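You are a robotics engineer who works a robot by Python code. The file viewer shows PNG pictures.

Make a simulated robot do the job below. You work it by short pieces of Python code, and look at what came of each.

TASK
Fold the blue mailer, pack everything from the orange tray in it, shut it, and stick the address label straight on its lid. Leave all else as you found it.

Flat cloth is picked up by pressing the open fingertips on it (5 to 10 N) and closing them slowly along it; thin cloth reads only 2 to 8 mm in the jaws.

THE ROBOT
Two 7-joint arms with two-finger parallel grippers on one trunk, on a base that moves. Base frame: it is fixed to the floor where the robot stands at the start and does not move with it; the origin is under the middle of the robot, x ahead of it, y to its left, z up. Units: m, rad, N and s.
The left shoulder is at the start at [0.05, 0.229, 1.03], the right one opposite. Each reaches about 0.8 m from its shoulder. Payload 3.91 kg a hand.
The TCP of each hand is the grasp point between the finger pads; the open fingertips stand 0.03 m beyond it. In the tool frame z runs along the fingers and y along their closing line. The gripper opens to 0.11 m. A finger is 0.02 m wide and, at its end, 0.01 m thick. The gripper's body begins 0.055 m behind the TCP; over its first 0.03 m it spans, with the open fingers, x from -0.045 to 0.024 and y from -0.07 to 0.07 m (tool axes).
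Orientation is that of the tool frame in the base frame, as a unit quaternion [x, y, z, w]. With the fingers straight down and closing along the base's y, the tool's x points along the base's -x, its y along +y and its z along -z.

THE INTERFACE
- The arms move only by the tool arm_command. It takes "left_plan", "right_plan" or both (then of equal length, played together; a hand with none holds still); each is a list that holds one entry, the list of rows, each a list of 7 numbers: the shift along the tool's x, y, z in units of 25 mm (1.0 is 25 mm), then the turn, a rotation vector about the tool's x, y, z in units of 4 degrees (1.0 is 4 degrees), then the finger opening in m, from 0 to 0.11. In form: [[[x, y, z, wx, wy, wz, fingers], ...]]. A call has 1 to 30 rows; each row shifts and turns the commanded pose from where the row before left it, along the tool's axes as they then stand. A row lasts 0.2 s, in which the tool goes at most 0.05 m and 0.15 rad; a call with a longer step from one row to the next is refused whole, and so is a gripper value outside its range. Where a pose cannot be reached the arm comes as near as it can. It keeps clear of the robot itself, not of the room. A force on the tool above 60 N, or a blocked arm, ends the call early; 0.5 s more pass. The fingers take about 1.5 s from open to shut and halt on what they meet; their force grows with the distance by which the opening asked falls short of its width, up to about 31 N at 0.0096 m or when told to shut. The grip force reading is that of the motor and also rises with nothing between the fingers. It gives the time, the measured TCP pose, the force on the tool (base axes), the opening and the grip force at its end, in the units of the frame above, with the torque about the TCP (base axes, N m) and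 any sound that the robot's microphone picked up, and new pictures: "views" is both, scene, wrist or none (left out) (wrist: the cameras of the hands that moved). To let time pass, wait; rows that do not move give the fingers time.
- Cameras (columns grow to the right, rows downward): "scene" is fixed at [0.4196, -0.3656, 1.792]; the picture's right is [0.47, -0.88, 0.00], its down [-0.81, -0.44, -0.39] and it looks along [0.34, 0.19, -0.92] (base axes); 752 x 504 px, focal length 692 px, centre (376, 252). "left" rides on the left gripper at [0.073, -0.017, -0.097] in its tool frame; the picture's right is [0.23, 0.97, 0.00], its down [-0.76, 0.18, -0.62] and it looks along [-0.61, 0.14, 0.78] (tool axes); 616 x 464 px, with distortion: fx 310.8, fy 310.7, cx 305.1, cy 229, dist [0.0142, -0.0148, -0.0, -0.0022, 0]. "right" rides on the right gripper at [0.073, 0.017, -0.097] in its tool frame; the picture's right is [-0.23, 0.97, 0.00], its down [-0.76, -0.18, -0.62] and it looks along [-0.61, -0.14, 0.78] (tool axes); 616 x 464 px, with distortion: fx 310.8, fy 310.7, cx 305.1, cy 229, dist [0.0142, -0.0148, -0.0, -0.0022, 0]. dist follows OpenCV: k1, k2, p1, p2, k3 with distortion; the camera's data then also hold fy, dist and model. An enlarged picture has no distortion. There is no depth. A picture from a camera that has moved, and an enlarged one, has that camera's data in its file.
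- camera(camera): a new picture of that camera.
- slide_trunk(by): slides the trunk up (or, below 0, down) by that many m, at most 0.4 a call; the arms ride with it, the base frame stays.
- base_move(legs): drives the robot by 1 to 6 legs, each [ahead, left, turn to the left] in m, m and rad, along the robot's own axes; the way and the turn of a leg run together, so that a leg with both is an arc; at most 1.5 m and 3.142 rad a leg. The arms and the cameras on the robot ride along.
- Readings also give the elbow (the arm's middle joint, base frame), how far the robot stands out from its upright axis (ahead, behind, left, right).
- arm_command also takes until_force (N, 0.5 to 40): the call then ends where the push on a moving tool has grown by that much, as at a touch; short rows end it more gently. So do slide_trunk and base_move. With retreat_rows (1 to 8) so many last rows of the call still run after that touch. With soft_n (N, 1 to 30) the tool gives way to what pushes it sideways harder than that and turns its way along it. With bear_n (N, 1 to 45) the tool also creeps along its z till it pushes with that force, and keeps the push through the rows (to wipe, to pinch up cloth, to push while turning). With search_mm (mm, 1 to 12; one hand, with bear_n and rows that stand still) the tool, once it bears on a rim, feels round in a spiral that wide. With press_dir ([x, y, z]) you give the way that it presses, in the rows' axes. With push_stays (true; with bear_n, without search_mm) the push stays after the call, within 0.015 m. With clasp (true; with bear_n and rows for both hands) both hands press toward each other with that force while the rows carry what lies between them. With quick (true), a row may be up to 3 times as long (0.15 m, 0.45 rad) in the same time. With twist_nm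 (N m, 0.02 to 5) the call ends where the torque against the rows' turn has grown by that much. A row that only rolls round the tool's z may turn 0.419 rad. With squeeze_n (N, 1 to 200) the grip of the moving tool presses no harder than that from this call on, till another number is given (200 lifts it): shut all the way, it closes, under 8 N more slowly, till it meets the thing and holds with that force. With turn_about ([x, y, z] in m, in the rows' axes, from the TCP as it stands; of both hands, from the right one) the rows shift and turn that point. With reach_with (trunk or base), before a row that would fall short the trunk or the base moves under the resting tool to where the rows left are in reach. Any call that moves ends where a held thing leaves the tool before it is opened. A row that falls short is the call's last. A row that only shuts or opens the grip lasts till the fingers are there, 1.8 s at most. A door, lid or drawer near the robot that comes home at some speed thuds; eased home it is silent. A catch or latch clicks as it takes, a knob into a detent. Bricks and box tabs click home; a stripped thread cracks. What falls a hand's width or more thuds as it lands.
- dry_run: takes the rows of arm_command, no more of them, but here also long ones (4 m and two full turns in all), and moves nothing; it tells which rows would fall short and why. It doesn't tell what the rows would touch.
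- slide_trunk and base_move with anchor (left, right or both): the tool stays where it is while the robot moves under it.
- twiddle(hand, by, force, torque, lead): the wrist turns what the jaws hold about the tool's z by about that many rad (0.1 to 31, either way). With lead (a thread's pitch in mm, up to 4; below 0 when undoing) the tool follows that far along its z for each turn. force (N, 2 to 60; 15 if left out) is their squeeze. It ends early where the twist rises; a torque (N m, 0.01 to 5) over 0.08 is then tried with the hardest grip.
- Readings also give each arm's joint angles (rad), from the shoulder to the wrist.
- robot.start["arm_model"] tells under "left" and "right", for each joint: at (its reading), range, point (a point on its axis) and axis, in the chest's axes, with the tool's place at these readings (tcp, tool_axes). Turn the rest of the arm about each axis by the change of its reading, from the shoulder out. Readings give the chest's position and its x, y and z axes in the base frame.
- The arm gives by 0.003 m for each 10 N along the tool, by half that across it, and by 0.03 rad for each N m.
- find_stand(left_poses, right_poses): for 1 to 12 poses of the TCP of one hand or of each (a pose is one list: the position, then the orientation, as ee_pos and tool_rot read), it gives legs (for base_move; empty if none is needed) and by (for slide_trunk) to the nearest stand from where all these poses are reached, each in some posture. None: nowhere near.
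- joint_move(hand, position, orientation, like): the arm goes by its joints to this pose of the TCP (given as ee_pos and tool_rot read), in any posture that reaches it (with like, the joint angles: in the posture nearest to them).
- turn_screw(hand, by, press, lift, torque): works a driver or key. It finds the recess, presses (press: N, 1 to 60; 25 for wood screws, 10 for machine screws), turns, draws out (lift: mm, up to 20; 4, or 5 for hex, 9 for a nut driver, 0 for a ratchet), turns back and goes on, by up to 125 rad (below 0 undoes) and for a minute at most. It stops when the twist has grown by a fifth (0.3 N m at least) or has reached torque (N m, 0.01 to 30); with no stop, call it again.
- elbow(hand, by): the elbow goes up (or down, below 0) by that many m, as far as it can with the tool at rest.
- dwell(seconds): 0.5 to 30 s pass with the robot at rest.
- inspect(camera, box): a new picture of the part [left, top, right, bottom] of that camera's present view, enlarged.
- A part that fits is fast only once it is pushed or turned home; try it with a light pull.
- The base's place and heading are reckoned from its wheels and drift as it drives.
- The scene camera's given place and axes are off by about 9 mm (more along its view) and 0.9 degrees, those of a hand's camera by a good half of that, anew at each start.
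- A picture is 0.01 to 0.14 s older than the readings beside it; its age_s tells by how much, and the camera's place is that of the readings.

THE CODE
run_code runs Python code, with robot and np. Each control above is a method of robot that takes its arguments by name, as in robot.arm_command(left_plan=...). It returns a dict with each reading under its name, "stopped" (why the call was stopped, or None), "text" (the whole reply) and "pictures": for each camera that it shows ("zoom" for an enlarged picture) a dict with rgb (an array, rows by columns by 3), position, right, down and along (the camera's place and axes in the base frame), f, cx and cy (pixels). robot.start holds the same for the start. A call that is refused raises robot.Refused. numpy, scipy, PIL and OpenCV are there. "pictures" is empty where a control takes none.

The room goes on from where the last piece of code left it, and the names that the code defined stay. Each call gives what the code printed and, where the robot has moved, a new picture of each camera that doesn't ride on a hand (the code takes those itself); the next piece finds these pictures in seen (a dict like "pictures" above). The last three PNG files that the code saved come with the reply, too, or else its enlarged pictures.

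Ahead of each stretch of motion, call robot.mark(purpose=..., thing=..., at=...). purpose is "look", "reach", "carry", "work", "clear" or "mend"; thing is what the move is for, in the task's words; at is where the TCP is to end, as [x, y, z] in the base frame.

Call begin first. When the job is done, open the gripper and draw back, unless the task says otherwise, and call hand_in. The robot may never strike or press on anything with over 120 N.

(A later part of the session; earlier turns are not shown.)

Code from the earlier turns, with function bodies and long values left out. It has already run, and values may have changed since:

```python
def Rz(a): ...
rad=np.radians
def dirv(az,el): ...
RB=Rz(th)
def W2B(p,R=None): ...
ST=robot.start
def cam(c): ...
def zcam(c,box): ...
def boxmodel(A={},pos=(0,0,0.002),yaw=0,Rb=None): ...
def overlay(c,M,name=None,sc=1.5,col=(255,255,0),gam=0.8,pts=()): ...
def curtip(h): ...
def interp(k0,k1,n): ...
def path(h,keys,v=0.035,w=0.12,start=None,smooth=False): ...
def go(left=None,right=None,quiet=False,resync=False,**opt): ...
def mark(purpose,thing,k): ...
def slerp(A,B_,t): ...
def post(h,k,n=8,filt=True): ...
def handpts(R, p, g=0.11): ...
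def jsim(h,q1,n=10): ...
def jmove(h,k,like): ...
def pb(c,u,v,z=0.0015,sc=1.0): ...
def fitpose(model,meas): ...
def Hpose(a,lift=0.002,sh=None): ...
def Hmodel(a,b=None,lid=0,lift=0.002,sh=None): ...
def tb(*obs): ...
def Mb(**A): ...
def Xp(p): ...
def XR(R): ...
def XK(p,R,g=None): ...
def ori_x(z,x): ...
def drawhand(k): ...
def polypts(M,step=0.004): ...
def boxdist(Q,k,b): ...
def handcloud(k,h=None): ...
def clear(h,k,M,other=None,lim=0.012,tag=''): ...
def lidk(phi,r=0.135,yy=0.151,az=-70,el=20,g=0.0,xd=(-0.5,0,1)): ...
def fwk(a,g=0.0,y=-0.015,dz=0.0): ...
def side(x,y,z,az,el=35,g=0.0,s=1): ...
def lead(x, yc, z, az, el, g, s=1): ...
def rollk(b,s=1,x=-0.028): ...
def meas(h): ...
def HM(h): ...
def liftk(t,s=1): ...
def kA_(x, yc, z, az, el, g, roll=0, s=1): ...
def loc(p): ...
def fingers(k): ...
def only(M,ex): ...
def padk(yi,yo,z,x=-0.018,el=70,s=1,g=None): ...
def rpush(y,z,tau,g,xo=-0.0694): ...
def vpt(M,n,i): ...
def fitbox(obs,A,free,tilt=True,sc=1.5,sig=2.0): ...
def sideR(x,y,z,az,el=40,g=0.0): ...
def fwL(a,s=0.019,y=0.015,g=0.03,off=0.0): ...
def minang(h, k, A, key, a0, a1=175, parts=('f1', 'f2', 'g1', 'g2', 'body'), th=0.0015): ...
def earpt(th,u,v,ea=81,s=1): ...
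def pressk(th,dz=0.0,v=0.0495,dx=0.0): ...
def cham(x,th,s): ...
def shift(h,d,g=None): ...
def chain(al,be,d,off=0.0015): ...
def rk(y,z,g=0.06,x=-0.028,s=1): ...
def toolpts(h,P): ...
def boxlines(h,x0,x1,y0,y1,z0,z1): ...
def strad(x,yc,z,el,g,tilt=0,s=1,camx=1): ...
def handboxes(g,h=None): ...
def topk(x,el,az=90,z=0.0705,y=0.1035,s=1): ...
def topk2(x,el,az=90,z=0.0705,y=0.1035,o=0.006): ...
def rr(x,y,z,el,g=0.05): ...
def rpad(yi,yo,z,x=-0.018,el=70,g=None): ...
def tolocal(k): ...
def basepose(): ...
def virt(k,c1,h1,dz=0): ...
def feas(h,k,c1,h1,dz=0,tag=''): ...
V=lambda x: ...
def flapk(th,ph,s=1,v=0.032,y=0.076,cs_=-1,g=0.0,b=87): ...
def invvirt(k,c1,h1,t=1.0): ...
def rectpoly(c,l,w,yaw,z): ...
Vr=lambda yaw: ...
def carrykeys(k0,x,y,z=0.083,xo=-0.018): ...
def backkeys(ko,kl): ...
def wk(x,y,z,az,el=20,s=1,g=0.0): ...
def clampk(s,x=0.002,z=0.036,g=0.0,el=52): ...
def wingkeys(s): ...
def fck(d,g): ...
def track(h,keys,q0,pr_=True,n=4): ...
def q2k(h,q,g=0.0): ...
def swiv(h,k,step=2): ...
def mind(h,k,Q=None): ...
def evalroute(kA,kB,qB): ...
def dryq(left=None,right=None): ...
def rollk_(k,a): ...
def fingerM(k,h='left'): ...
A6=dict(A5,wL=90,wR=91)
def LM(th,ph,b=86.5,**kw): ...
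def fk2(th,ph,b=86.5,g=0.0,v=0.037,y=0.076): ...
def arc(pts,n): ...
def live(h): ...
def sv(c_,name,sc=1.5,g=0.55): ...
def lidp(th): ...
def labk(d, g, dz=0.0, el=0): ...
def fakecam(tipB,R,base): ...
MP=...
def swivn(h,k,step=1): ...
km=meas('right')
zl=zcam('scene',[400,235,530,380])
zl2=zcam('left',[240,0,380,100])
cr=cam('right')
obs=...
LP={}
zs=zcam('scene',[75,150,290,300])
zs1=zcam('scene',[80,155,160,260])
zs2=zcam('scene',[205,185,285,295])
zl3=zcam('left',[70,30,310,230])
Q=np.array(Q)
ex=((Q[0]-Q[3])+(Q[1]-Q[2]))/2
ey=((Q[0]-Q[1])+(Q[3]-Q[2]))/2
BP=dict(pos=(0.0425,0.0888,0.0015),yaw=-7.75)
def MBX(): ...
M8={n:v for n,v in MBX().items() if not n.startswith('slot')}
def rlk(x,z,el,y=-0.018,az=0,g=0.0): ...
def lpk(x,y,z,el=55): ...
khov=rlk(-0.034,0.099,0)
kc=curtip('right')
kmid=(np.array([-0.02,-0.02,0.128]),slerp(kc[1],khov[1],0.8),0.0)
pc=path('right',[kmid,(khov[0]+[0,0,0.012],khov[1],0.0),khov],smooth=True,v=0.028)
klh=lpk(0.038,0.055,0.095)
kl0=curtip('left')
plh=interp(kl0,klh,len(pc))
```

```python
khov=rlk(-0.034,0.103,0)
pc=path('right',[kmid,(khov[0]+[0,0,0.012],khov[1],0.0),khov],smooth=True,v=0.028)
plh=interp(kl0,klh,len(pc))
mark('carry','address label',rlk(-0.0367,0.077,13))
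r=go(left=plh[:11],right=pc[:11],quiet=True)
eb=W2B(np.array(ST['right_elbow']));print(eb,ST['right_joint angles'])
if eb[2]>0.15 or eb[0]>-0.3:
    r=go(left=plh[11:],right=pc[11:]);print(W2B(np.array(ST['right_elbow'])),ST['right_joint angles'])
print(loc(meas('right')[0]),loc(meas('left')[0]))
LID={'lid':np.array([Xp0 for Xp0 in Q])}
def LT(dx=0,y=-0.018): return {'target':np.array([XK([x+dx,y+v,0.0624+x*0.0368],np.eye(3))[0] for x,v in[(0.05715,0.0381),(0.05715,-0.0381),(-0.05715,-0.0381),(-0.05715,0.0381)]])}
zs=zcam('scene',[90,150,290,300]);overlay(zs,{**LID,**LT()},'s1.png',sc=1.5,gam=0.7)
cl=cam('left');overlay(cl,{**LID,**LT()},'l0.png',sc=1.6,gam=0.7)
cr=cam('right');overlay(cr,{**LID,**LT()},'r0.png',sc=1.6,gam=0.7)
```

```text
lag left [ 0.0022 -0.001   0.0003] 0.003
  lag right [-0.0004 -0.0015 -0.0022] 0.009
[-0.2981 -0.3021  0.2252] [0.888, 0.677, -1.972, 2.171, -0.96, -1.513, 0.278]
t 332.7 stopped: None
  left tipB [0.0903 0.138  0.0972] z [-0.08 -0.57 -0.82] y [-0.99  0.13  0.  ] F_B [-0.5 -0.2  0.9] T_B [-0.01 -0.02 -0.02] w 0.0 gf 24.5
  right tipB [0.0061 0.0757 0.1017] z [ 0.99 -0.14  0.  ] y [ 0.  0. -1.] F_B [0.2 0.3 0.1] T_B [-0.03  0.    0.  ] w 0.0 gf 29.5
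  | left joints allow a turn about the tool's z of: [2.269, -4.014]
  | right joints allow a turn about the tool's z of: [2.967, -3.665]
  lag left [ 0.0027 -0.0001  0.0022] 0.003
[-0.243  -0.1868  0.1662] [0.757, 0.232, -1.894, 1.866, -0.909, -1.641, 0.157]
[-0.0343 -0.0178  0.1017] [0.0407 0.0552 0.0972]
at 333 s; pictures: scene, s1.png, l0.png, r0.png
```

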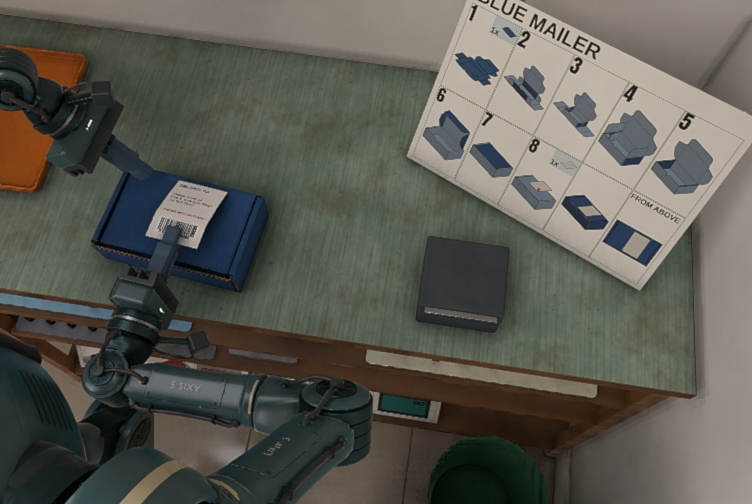

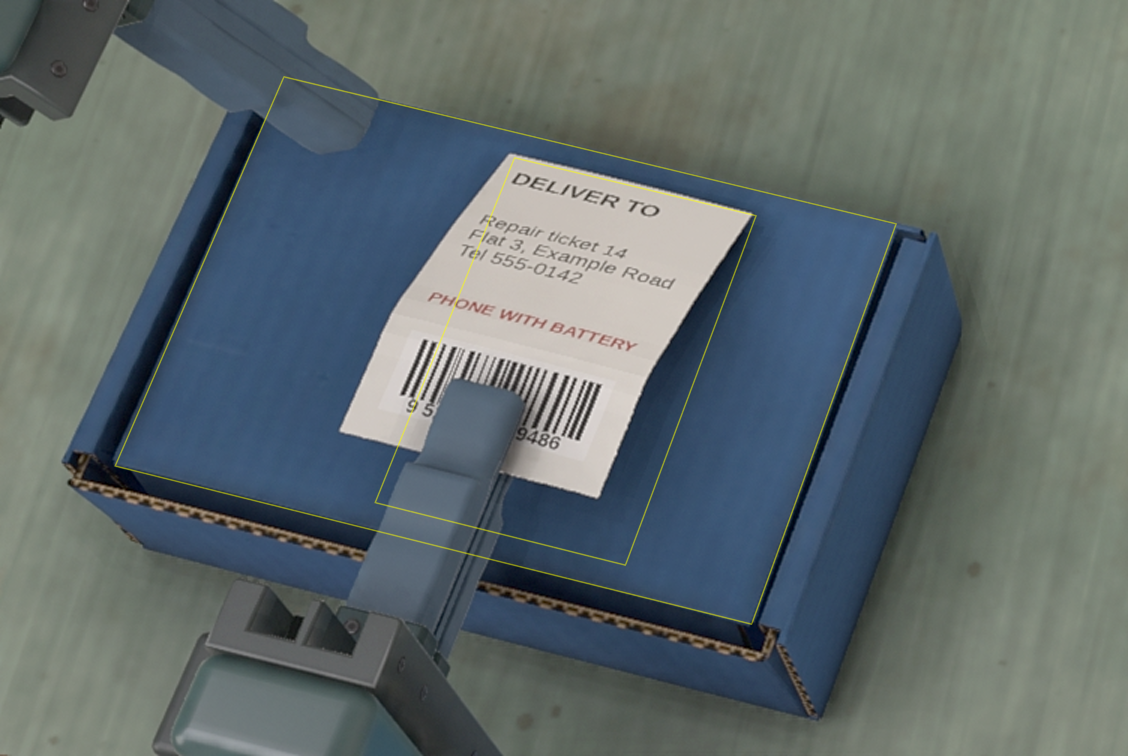

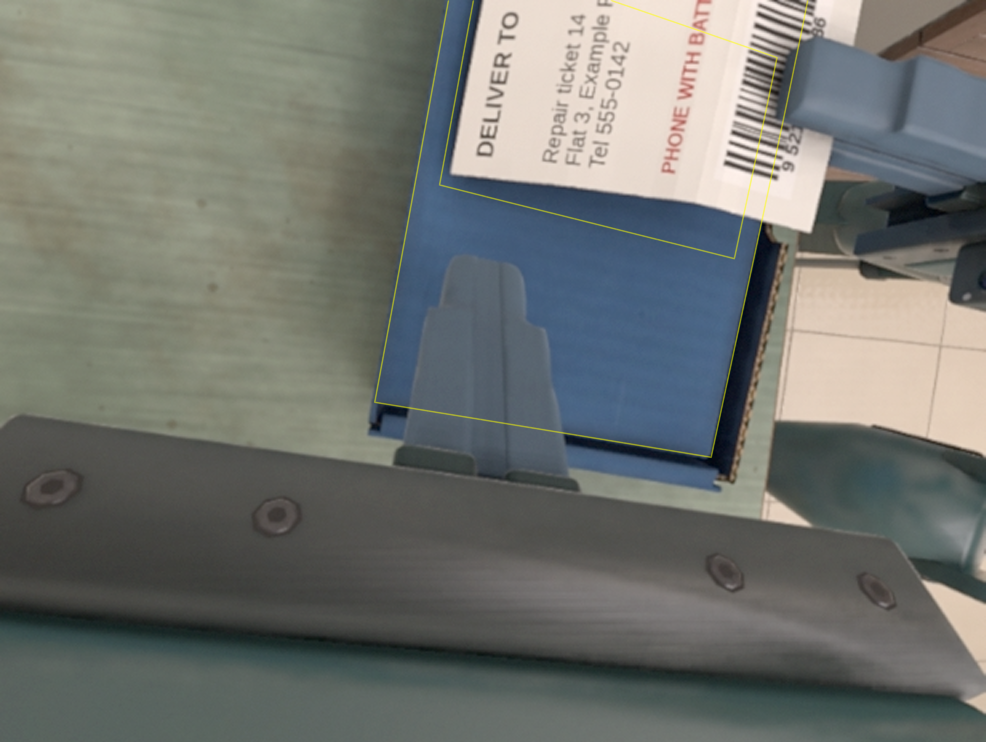

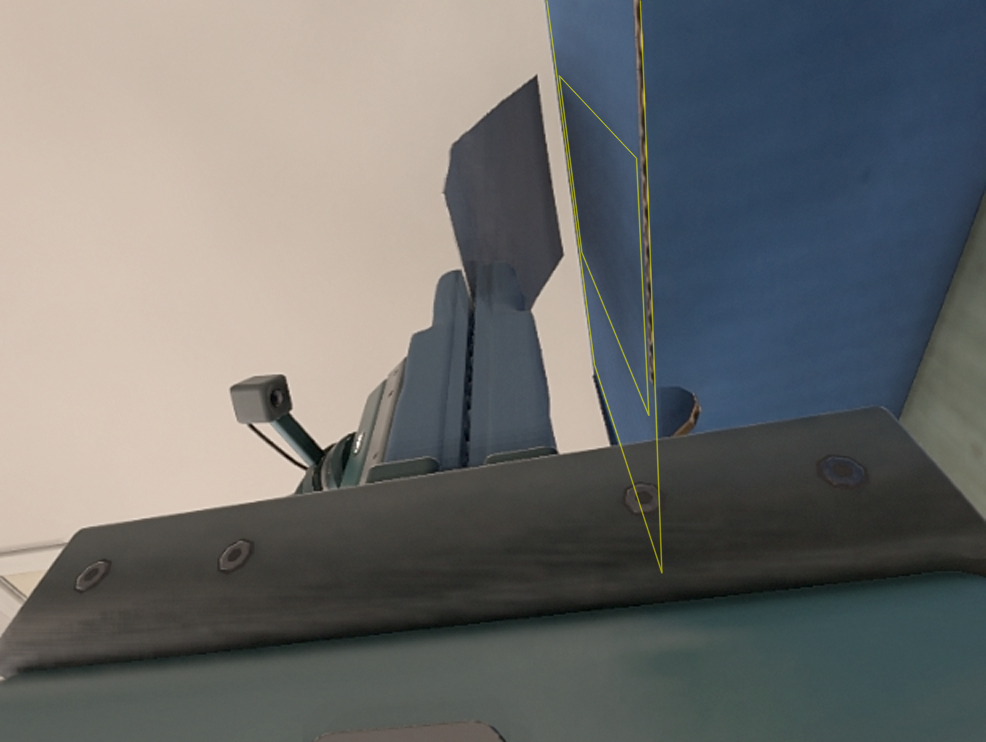

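```python
km=meas('right')
obs={'BL':[(zs,509,154,1.5),(cl,451,175,1.6),(cr,563,255,1.6)],'BR':[(zs,753,213,1.5),(cr,537,75,1.6)],'FL':[(zs,340,432,1.5),(cl,811,231,1.6)],'FR':[(zs,599,498,1.5),(cr,443,192,1.6)],'bendL':[(zs,392,316,1.5),(cl,697,203,1.6)]}
for n,o in obs.items():
    p,e=tb(*o);print(n,loc(p).round(4),e,'tool',((p-km[0])@km[1]).round(4))
a,b=[loc(pb(zs,u,v,0.073,1.5)) for u,v in[(509,154),(753,213)]];print('far edge angle',np.degrees(np.arctan2(a[0]-b[0],a[1]-b[1])),a,b)
a,b=[loc(pb(zs,u,v,0.102,1.5)) for u,v in[(340,432),(599,498)]];print('near edge angle',np.degrees(np.arctan2(a[0]-b[0],a[1]-b[1])),a,b)
```

```text
BL [0.0539 0.0183 0.0733] 0.0005 tool [-0.0365  0.0285  0.088 ]
BR [ 0.0538 -0.0584  0.073 ] 0.0003 tool [0.0402 0.0287 0.0882]
FL [-0.0536  0.0188  0.1022] 0.0001 tool [-0.0366 -0.0005 -0.0194]
FR [-0.0542 -0.0574  0.1023] 0.0 tool [ 0.0396 -0.0007 -0.0196]
bendL [-0.0164  0.0187  0.1017] 0.0002 tool [-0.0366  0.      0.0178]
far edge angle 0.13941975665617368 [0.054  0.0182 0.073 ] [ 0.0538 -0.0582  0.073 ]
near edge angle 0.360901021844198 [-0.0536  0.019   0.102 ] [-0.0541 -0.0572  0.102 ]
at 333 s; pictures: none, as the robot has not moved
```

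```python
ks=[rlk(-0.031,0.095,0,y=-0.0175),rlk(-0.034,0.087,4,y=-0.0175),rlk(-0.0358,0.078,13,y=-0.0175)]
pp=path('right',ks,v=0.004,w=0.04);print(len(pp))
r=go(right=pp,until_force=4)
km=meas('right');print(loc(km[0]))
zs=zcam('scene',[90,150,290,300]);overlay(zs,{**LID,**LT()},'s1.png',sc=1.5,gam=0.7)
cl=cam('left');overlay(cl,{**LID,**LT()},'l0.png',sc=1.6,gam=0.7)
cr=zcam('right',[200,0,440,300]);sv(cr,'r0.png',1.6,0.6)
```

```text
9
t 334.8 stopped: None
  left tipB [0.0901 0.138  0.0972] z [-0.08 -0.57 -0.82] y [-0.99  0.13  0.  ] F_B [ 0.  -0.2 -0.1] T_B [-0.02 -0.02 -0.04] w 0.0 gf 24.3
  right tipB [0.0051 0.0763 0.0756] z [ 0.96 -0.13 -0.23] y [-0.23  0.03 -0.97] F_B [ 0.5  0.4 -0.5] T_B [-0.06 -0.03  0.03] w 0.0 gf 29.4
  | right joints allow a turn about the tool's z of: [2.967, -4.014]
  lag right [ 0.0005  0.0001 -0.0023] 0.003
[-0.0353 -0.0174  0.0756]
at 335 s; pictures: scene, s1.png, l0.png, r0.png
```

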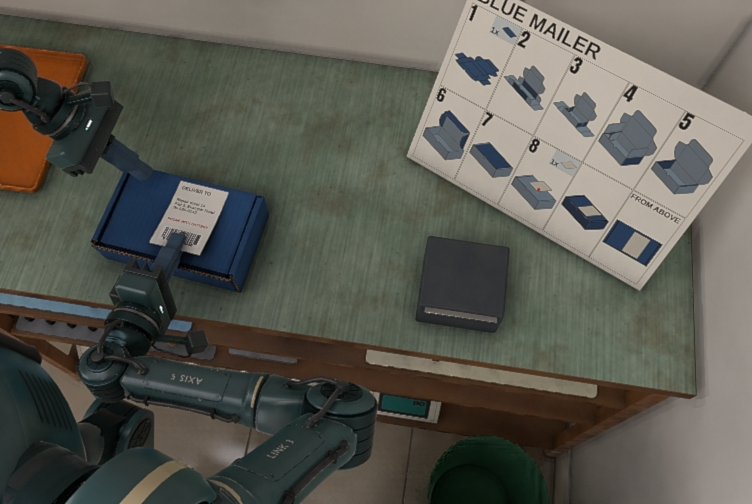

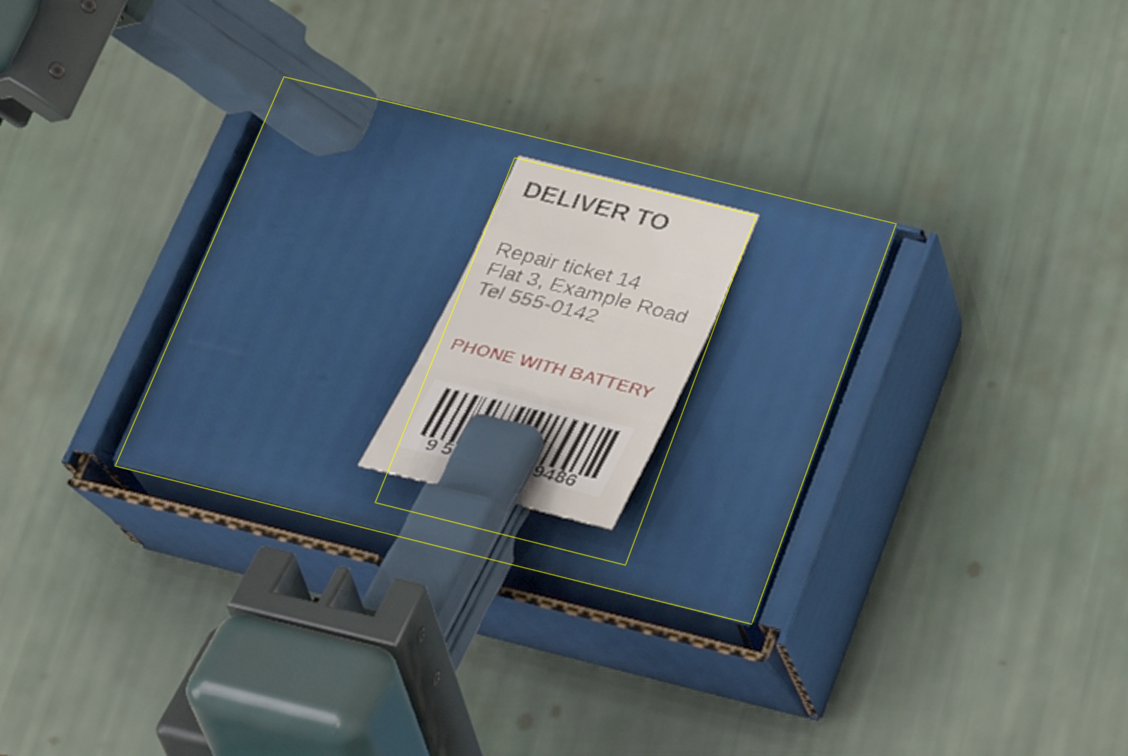

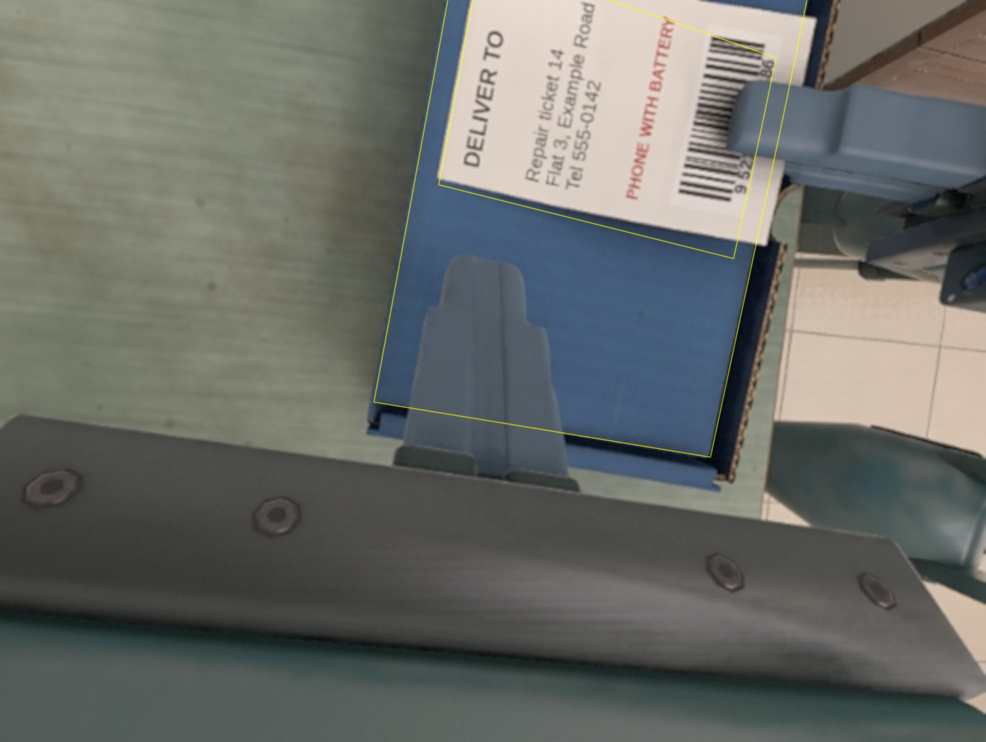

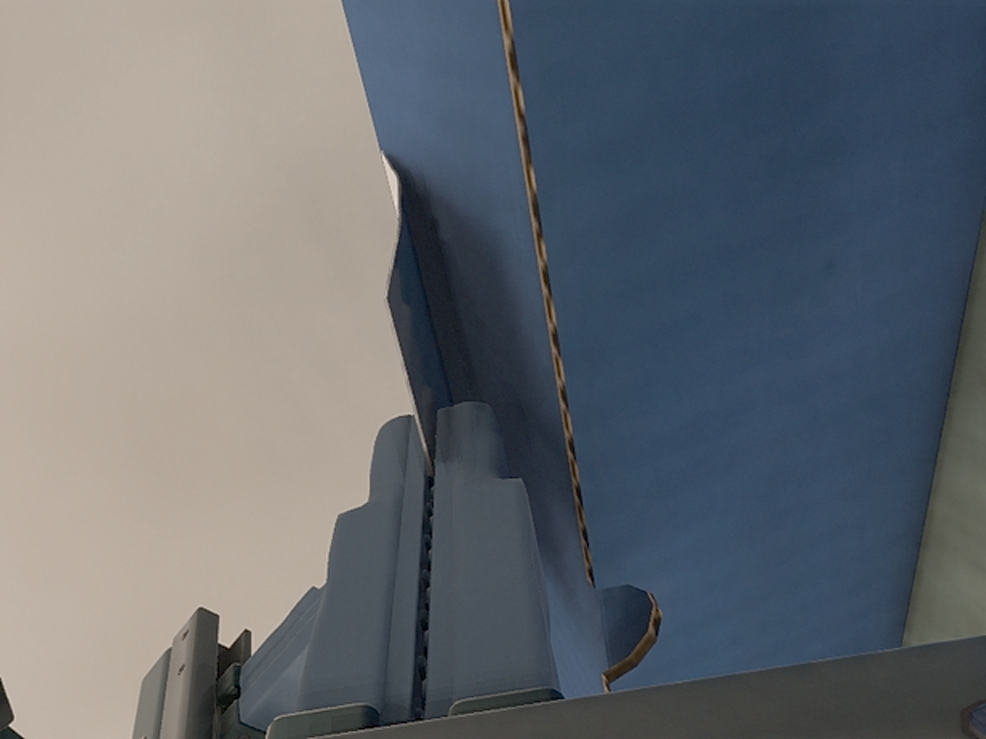

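```python
kp=lpk(0.0358,-0.0265,0.078)
mark('work','address label (press it on)',lpk(0.038,-0.0265,0.069))
r=go(left=path('left',[lpk(0.0358,-0.02,0.092),kp],smooth=True,v=0.02),quiet=True)
print(loc(meas('left')[0]))
r=go(left=path('left',[lpk(0.0358,-0.0265,0.058)],v=0.003),until_force=10)
print(loc(meas('left')[0]),loc(meas('right')[0]))
zs=zcam('scene',[90,150,290,300]);overlay(zs,{**LID,**LT()},'s1.png',sc=1.5,gam=0.7)
cr=zcam('right',[200,0,440,300]);sv(cr,'r0.png',1.6,0.6)
```

```text
lag left [0.0031 0.0006 0.0012] 0.003
[ 0.0389 -0.0255  0.0792]
t 338.1 stopped: stopped in row 7 (left hand): the force on the tool changed by as much as was asked; the commanded pose now lies on the row's line, as far along as the tool got
  left tipB [0.0766 0.0572 0.0706] z [-0.08 -0.57 -0.82] y [-0.99  0.13 -0.  ] F_B [-0.4  0.6  1.3] T_B [-0.   -0.01 -0.01] w 0.0 gf 23.7
  right tipB [0.0044 0.0769 0.0766] z [ 0.97 -0.13 -0.23] y [-0.22  0.03 -0.97] F_B [-0.   0.4 -0.9] T_B [ 0.09 -0.04 -0.02] w 0.0 gf 30.0
  | left joints allow a turn about the tool's z of: [2.443, -3.491]
  | stopped in row 7 (left hand): the force on the tool changed by as much as was asked; the commanded pose now lies on the row's line, as far along as the tool got
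[ 0.0381 -0.0267  0.0706] [-0.0362 -0.0169  0.0766]
at 338 s; pictures: scene, s1.png, r0.png
```

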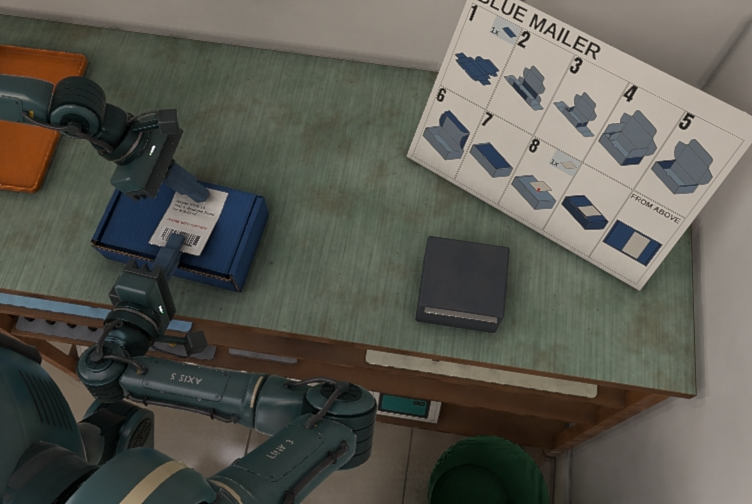

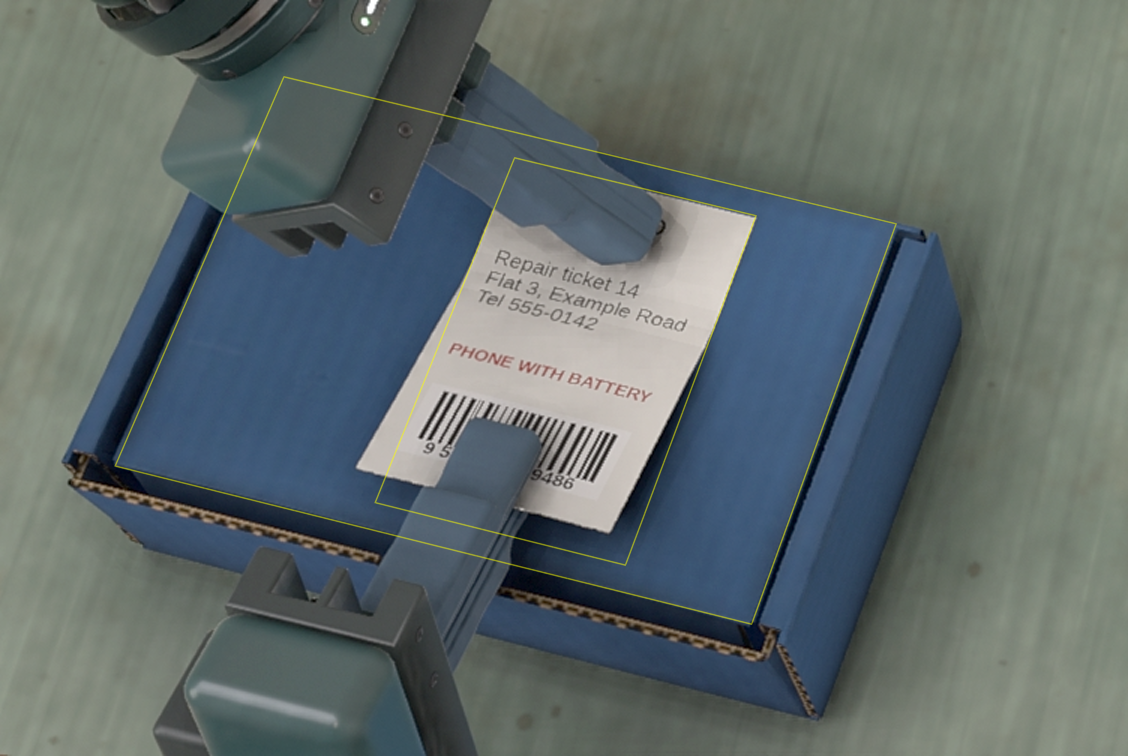

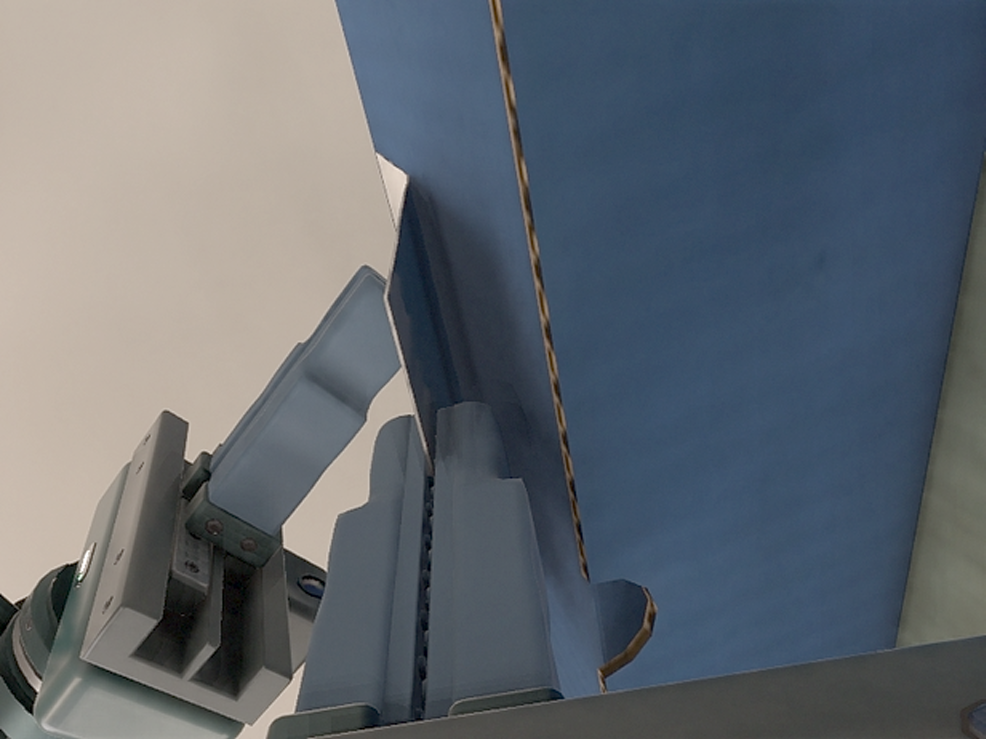

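```python
r=go(left=[shift('left',[0,0,-0.004])],quiet=True);print((RB.T@r['left_force']).round(1))
k=curtip('right');ko_=(k[0],k[1],0.006)
kback=(k[0]-0.045*k[1][:,2],k[1],0.006)
mark('clear','address label',kback)
r=go(right=[ko_]+interp(ko_,kback,7))
print(loc(meas('left')[0]),loc(meas('right')[0]))
zs=zcam('scene',[90,150,290,300]);overlay(zs,{**LID,**LT()},'s1.png',sc=1.5,gam=0.7)
cr=zcam('right',[200,0,440,300]);sv(cr,'r0.png',1.6,0.6)
```

```text
lag left [-0.0001 -0.0001  0.0039] 0.006
[0.6 3.  9.5]
t 341.3 stopped: None
  left tipB [0.0767 0.0571 0.0705] z [-0.07 -0.57 -0.82] y [-0.99  0.13 -0.01] F_B [0.8 2.9 9. ] T_B [-0.04 -0.04  0.03] w 0.0 gf 23.8
  right tipB [-0.0397  0.0819  0.0869] z [ 0.97 -0.13 -0.22] y [-0.22  0.03 -0.97] F_B [0.6 0.6 0.1] T_B [ 0.01  0.03 -0.03] w 0.0062 gf 0.1
  | right joints allow a turn about the tool's z of: [2.269, -3.665]
[ 0.0381 -0.0268  0.0705] [-0.0805 -0.018   0.0869]
at 341 s; pictures: scene, s1.png, r0.png
```

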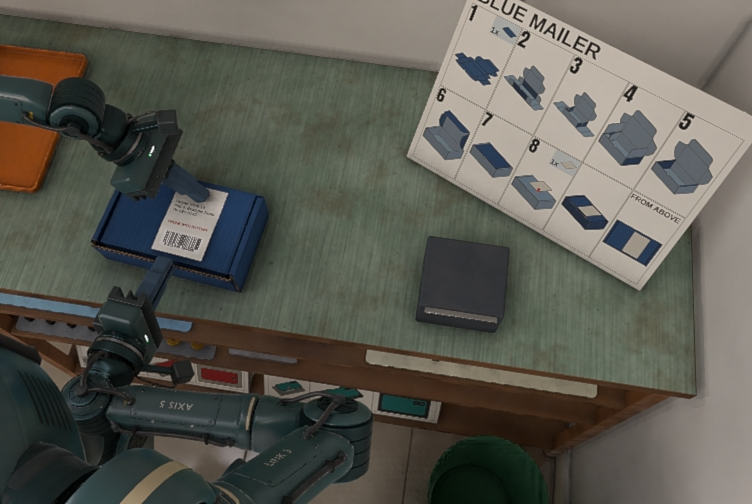

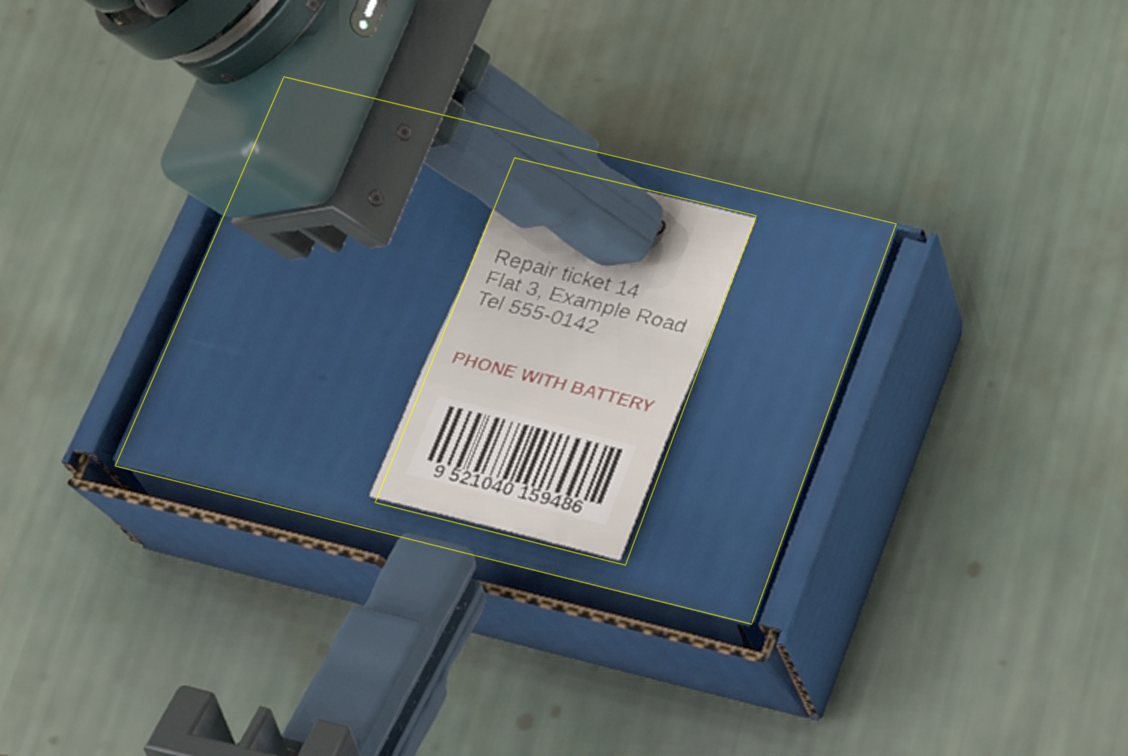

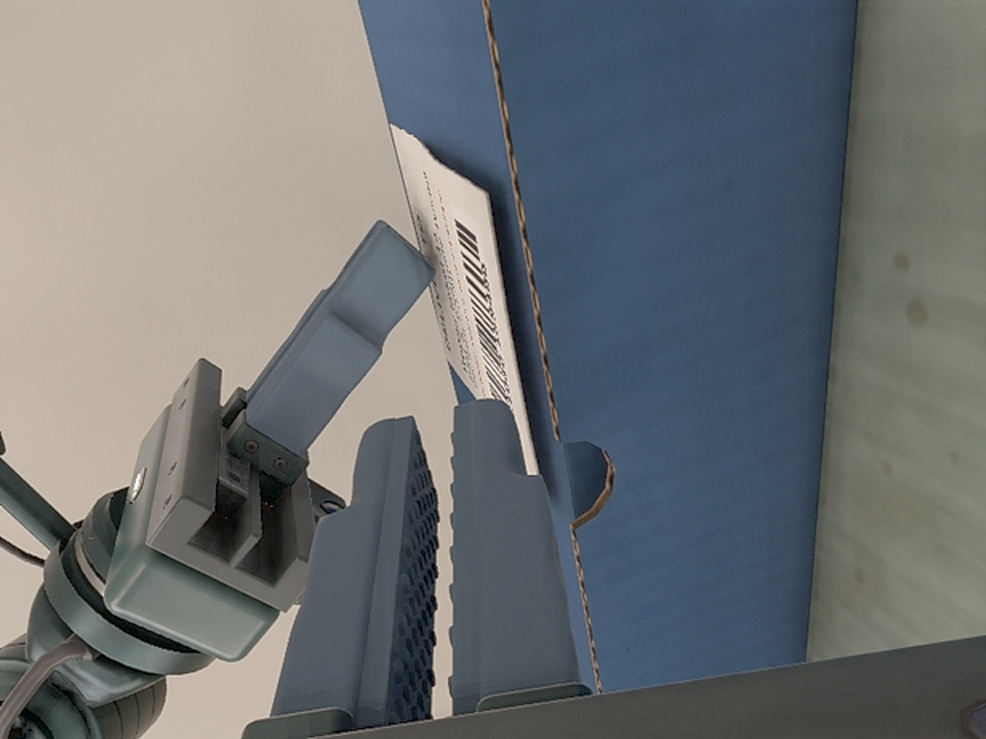

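```python
def presslab(x,y,zc,x_from,y_from,zf):
    ks=path('left',[lpk(x_from,y_from,zf+0.008),lpk((x+x_from)/2,(y+y_from)/2,zf+0.012),lpk(x,y,zc+0.007)],smooth=True,v=0.014)
    ks+=[lpk(x,y,zc+0.002),lpk(x,y,zc-0.002),lpk(x,y,zc-0.0048),lpk(x,y,zc-0.0048),lpk(x,y,zc-0.0048)]
    mark('work','address label (press it on)',lpk(x,y,zc))
    return go(left=ks)
r=presslab(-0.002,-0.0265,0.0691,0.038,-0.0265,0.0705)
print(loc(meas('left')[0]))
zs=zcam('scene',[90,150,290,300]);overlay(zs,{**LID,**LT()},'s1.png',sc=1.5,gam=0.7)
cr=zcam('right',[260,20,380,220]);sv(cr,'r0.png',1.6,0.6)
```

```text
t 343.2 stopped: None
  left tipB [0.0376 0.0624 0.0687] z [-0.07 -0.57 -0.82] y [-0.99  0.13 -0.01] F_B [ 0.   3.6 12.2] T_B [-0.04 -0.02  0.  ] w 0.0 gf 24.1
  right tipB [-0.0396  0.0822  0.0872] z [ 0.97 -0.14 -0.22] y [-0.22  0.03 -0.98] F_B [-0.4 -0.  -0.9] T_B [ 0.01 -0.01 -0.03] w 0.0062 gf 0.0
  | left joints allow a turn about the tool's z of: [2.618, -3.316]
  lag left [ 0.0004 -0.0002  0.0043] 0.011
[-0.0013 -0.0268  0.0687]
at 343 s; pictures: scene, s1.png, r0.png
```

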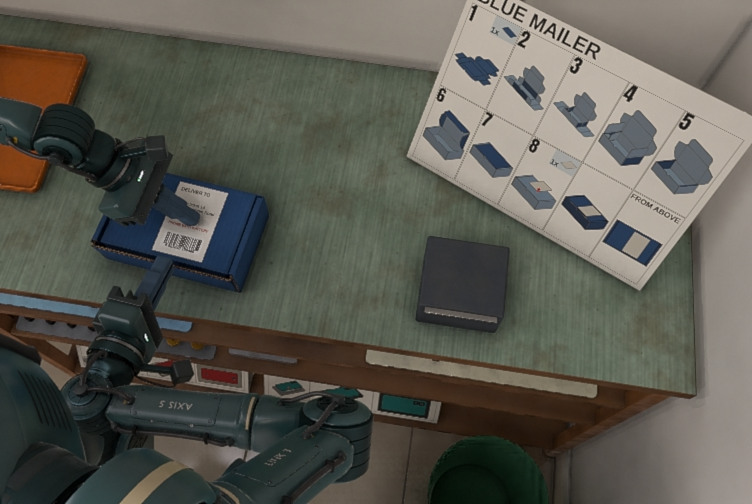

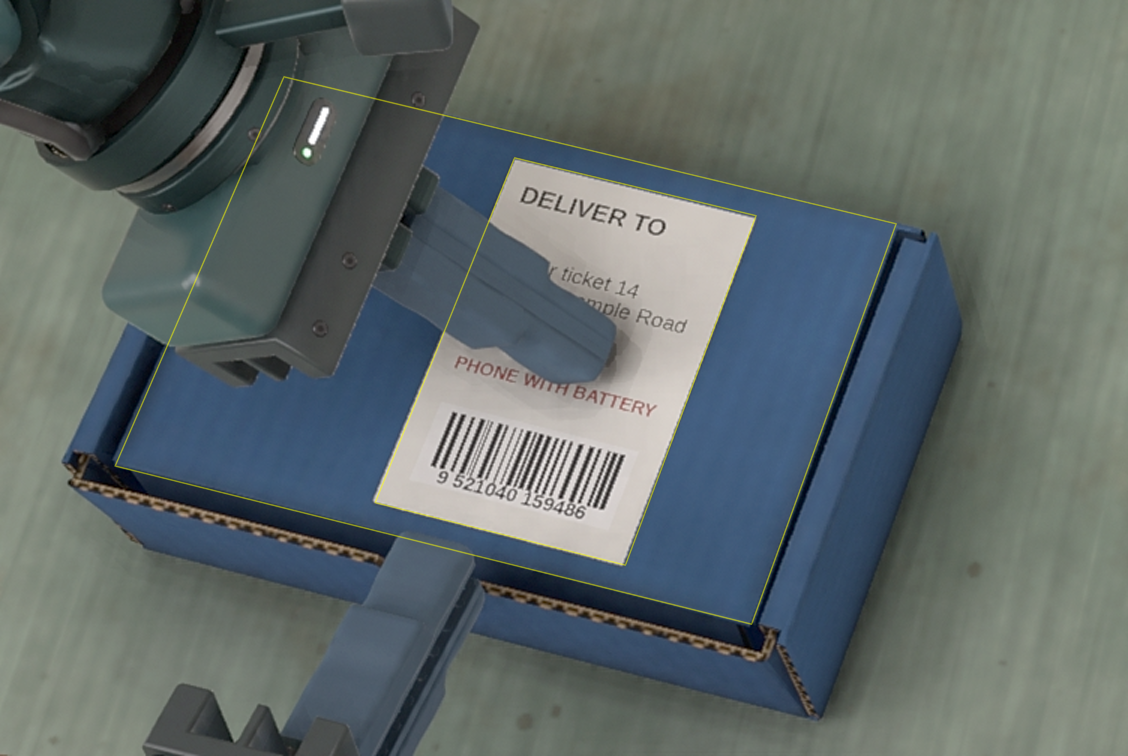

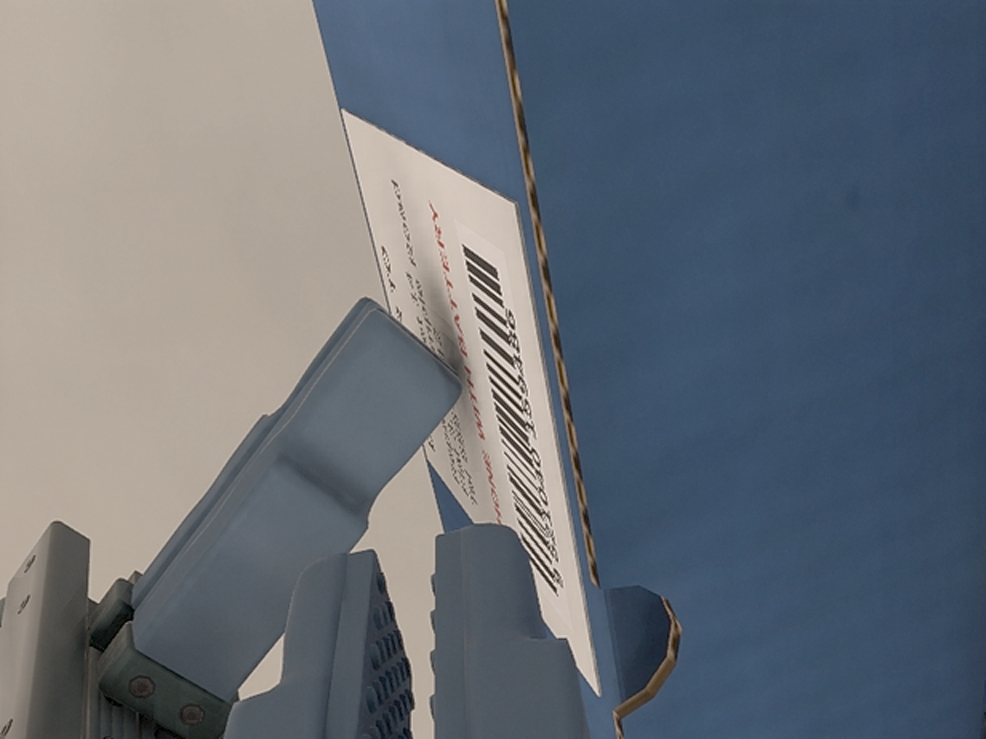

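```python
kk=lpk(-0.039,-0.0265,0.067)
clear('left',kk,{'f':M8['f'],'oL':M8['oL']},other=meas('right'),lim=0.04)
d=min(boxdist(handcloud(meas('right'),'right'),kk,b) for b in handboxes(0,'left').values());print(d)
if d>0.015:
    r=presslab(-0.0395,-0.0265,0.0673,-0.002,-0.0265,0.0687)
    print(loc(meas('left')[0]))
zs=zcam('scene',[90,150,290,300]);overlay(zs,{**LID,**LT()},'s1.png',sc=1.5,gam=0.7)
cr=zcam('right',[260,20,380,220]);sv(cr,'r0.png',1.6,0.6)
```

```text
bench 62 | f1-f 26, f1-HAND 30, f2-f 36, f2-HAND 40, g1-f 26, g1-HAND 22, g2-f 40, g2-HAND 38, body-HAND 37
0.022484950695290468
t 345.1 stopped: None
  left tipB [-0.0005  0.0677  0.0667] z [-0.08 -0.57 -0.81] y [-0.99  0.14 -0.  ] F_B [-2.3  3.6 13.7] T_B [-0.04  0.05  0.  ] w 0.0 gf 24.4
  right tipB [-0.0398  0.0822  0.0872] z [ 0.97 -0.14 -0.22] y [-0.22  0.03 -0.98] F_B [ 0.6  0.5 -0.1] T_B [-0.01 -0.02 -0.01] w 0.0062 gf 0.1
  | left joints allow a turn about the tool's z of: [3.491, -3.142]
  lag left [-0.0002 -0.      0.0041] 0.008
[-0.0397 -0.0267  0.0667]
at 345 s; pictures: scene, s1.png, r0.png
```

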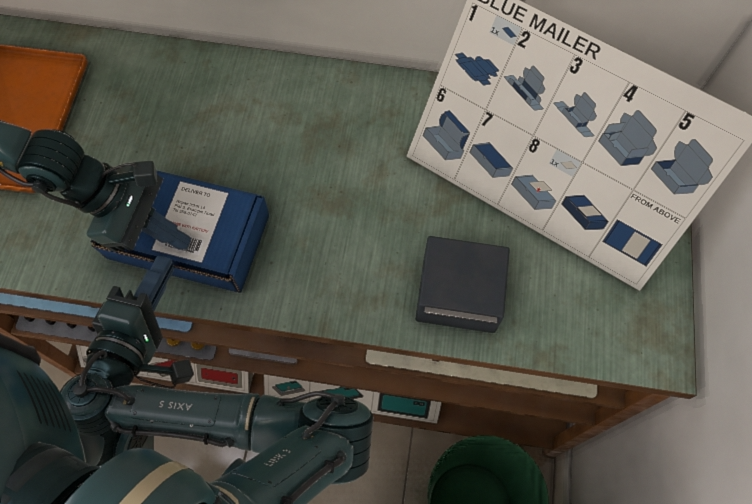

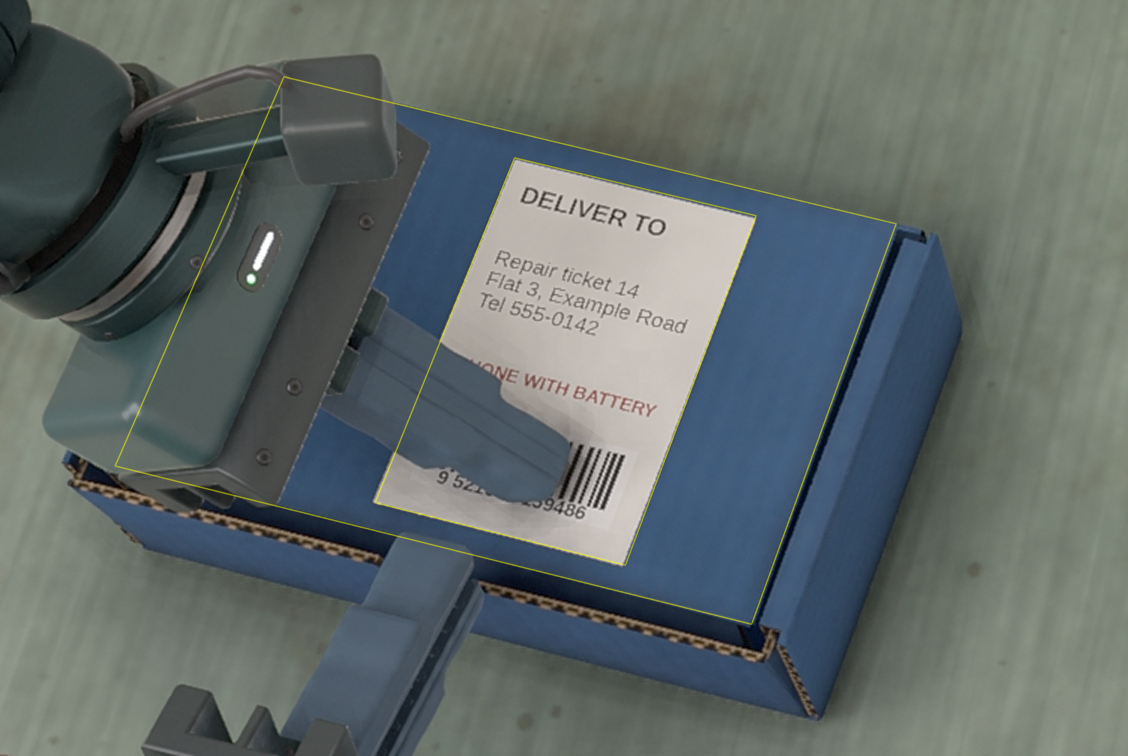

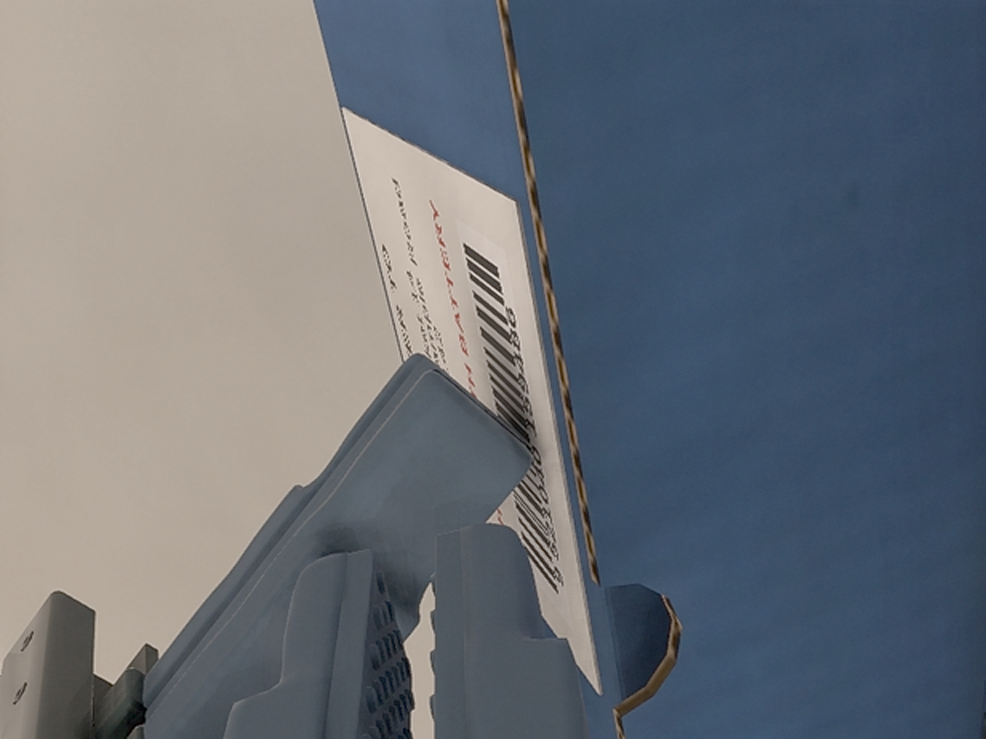

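```python
kend=lpk(0.03,0.16,0.16,el=45);kend=(kend[0],kend[1],0.07)
pe=path('left',[lpk(-0.037,-0.015,0.10),(lpk(-0.01,0.06,0.14,el=50)[0],lpk(0,0,0,el=50)[1],0.03),kend],smooth=True,v=0.03)
print(len(pe),dryq(left=pe))
for i,k in enumerate(pe[:5]): clear('left',k,M8,other=meas('right'),lim=0.02,tag=str(loc(k[0]).round(3))+' g%.3f'%k[2])
mark('clear','address label',kend)
r=go(left=pe)
print(loc(meas('left')[0]))
zs=zcam('scene',[80,150,290,300]);overlay(zs,{**LID},'s1.png',sc=1.5,gam=0.7)
cr=zcam('right',[260,20,380,220]);sv(cr,'r0.png',1.6,0.6)
cl=cam('left');sv(cl,'l0.png',1.6,0.6)
```

```text
8 every row is in reach
[-0.037 -0.016  0.09 ] g0.001 bench 85 | 
[-0.03   0.005  0.109] g0.008 bench 104 | 
[-0.021  0.029  0.123] g0.018 bench 118 | 
[-0.012  0.054  0.134] g0.028 bench 129 | 
[-0.002  0.08   0.143] g0.038 bench 137 | 
t 347.2 stopped: None
  left tipB [0.0956 0.2433 0.1606] z [-0.1  -0.7  -0.71] y [-0.99  0.14 -0.  ] F_B [-0.  -0.9  0.3] T_B [ 0.03 -0.01  0.01] w 0.0695 gf 0.0
  right tipB [-0.038   0.0815  0.0869] z [ 0.97 -0.13 -0.22] y [-0.22  0.03 -0.97] F_B [0.4 0.7 0.2] T_B [-0.01 -0.02 -0.02] w 0.0062 gf 0.0
  | left joints allow a turn about the tool's z of: [1.92, -4.189]
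[0.0318 0.1602 0.1606]
at 347 s; pictures: scene, s1.png, r0.png, l0.png
```

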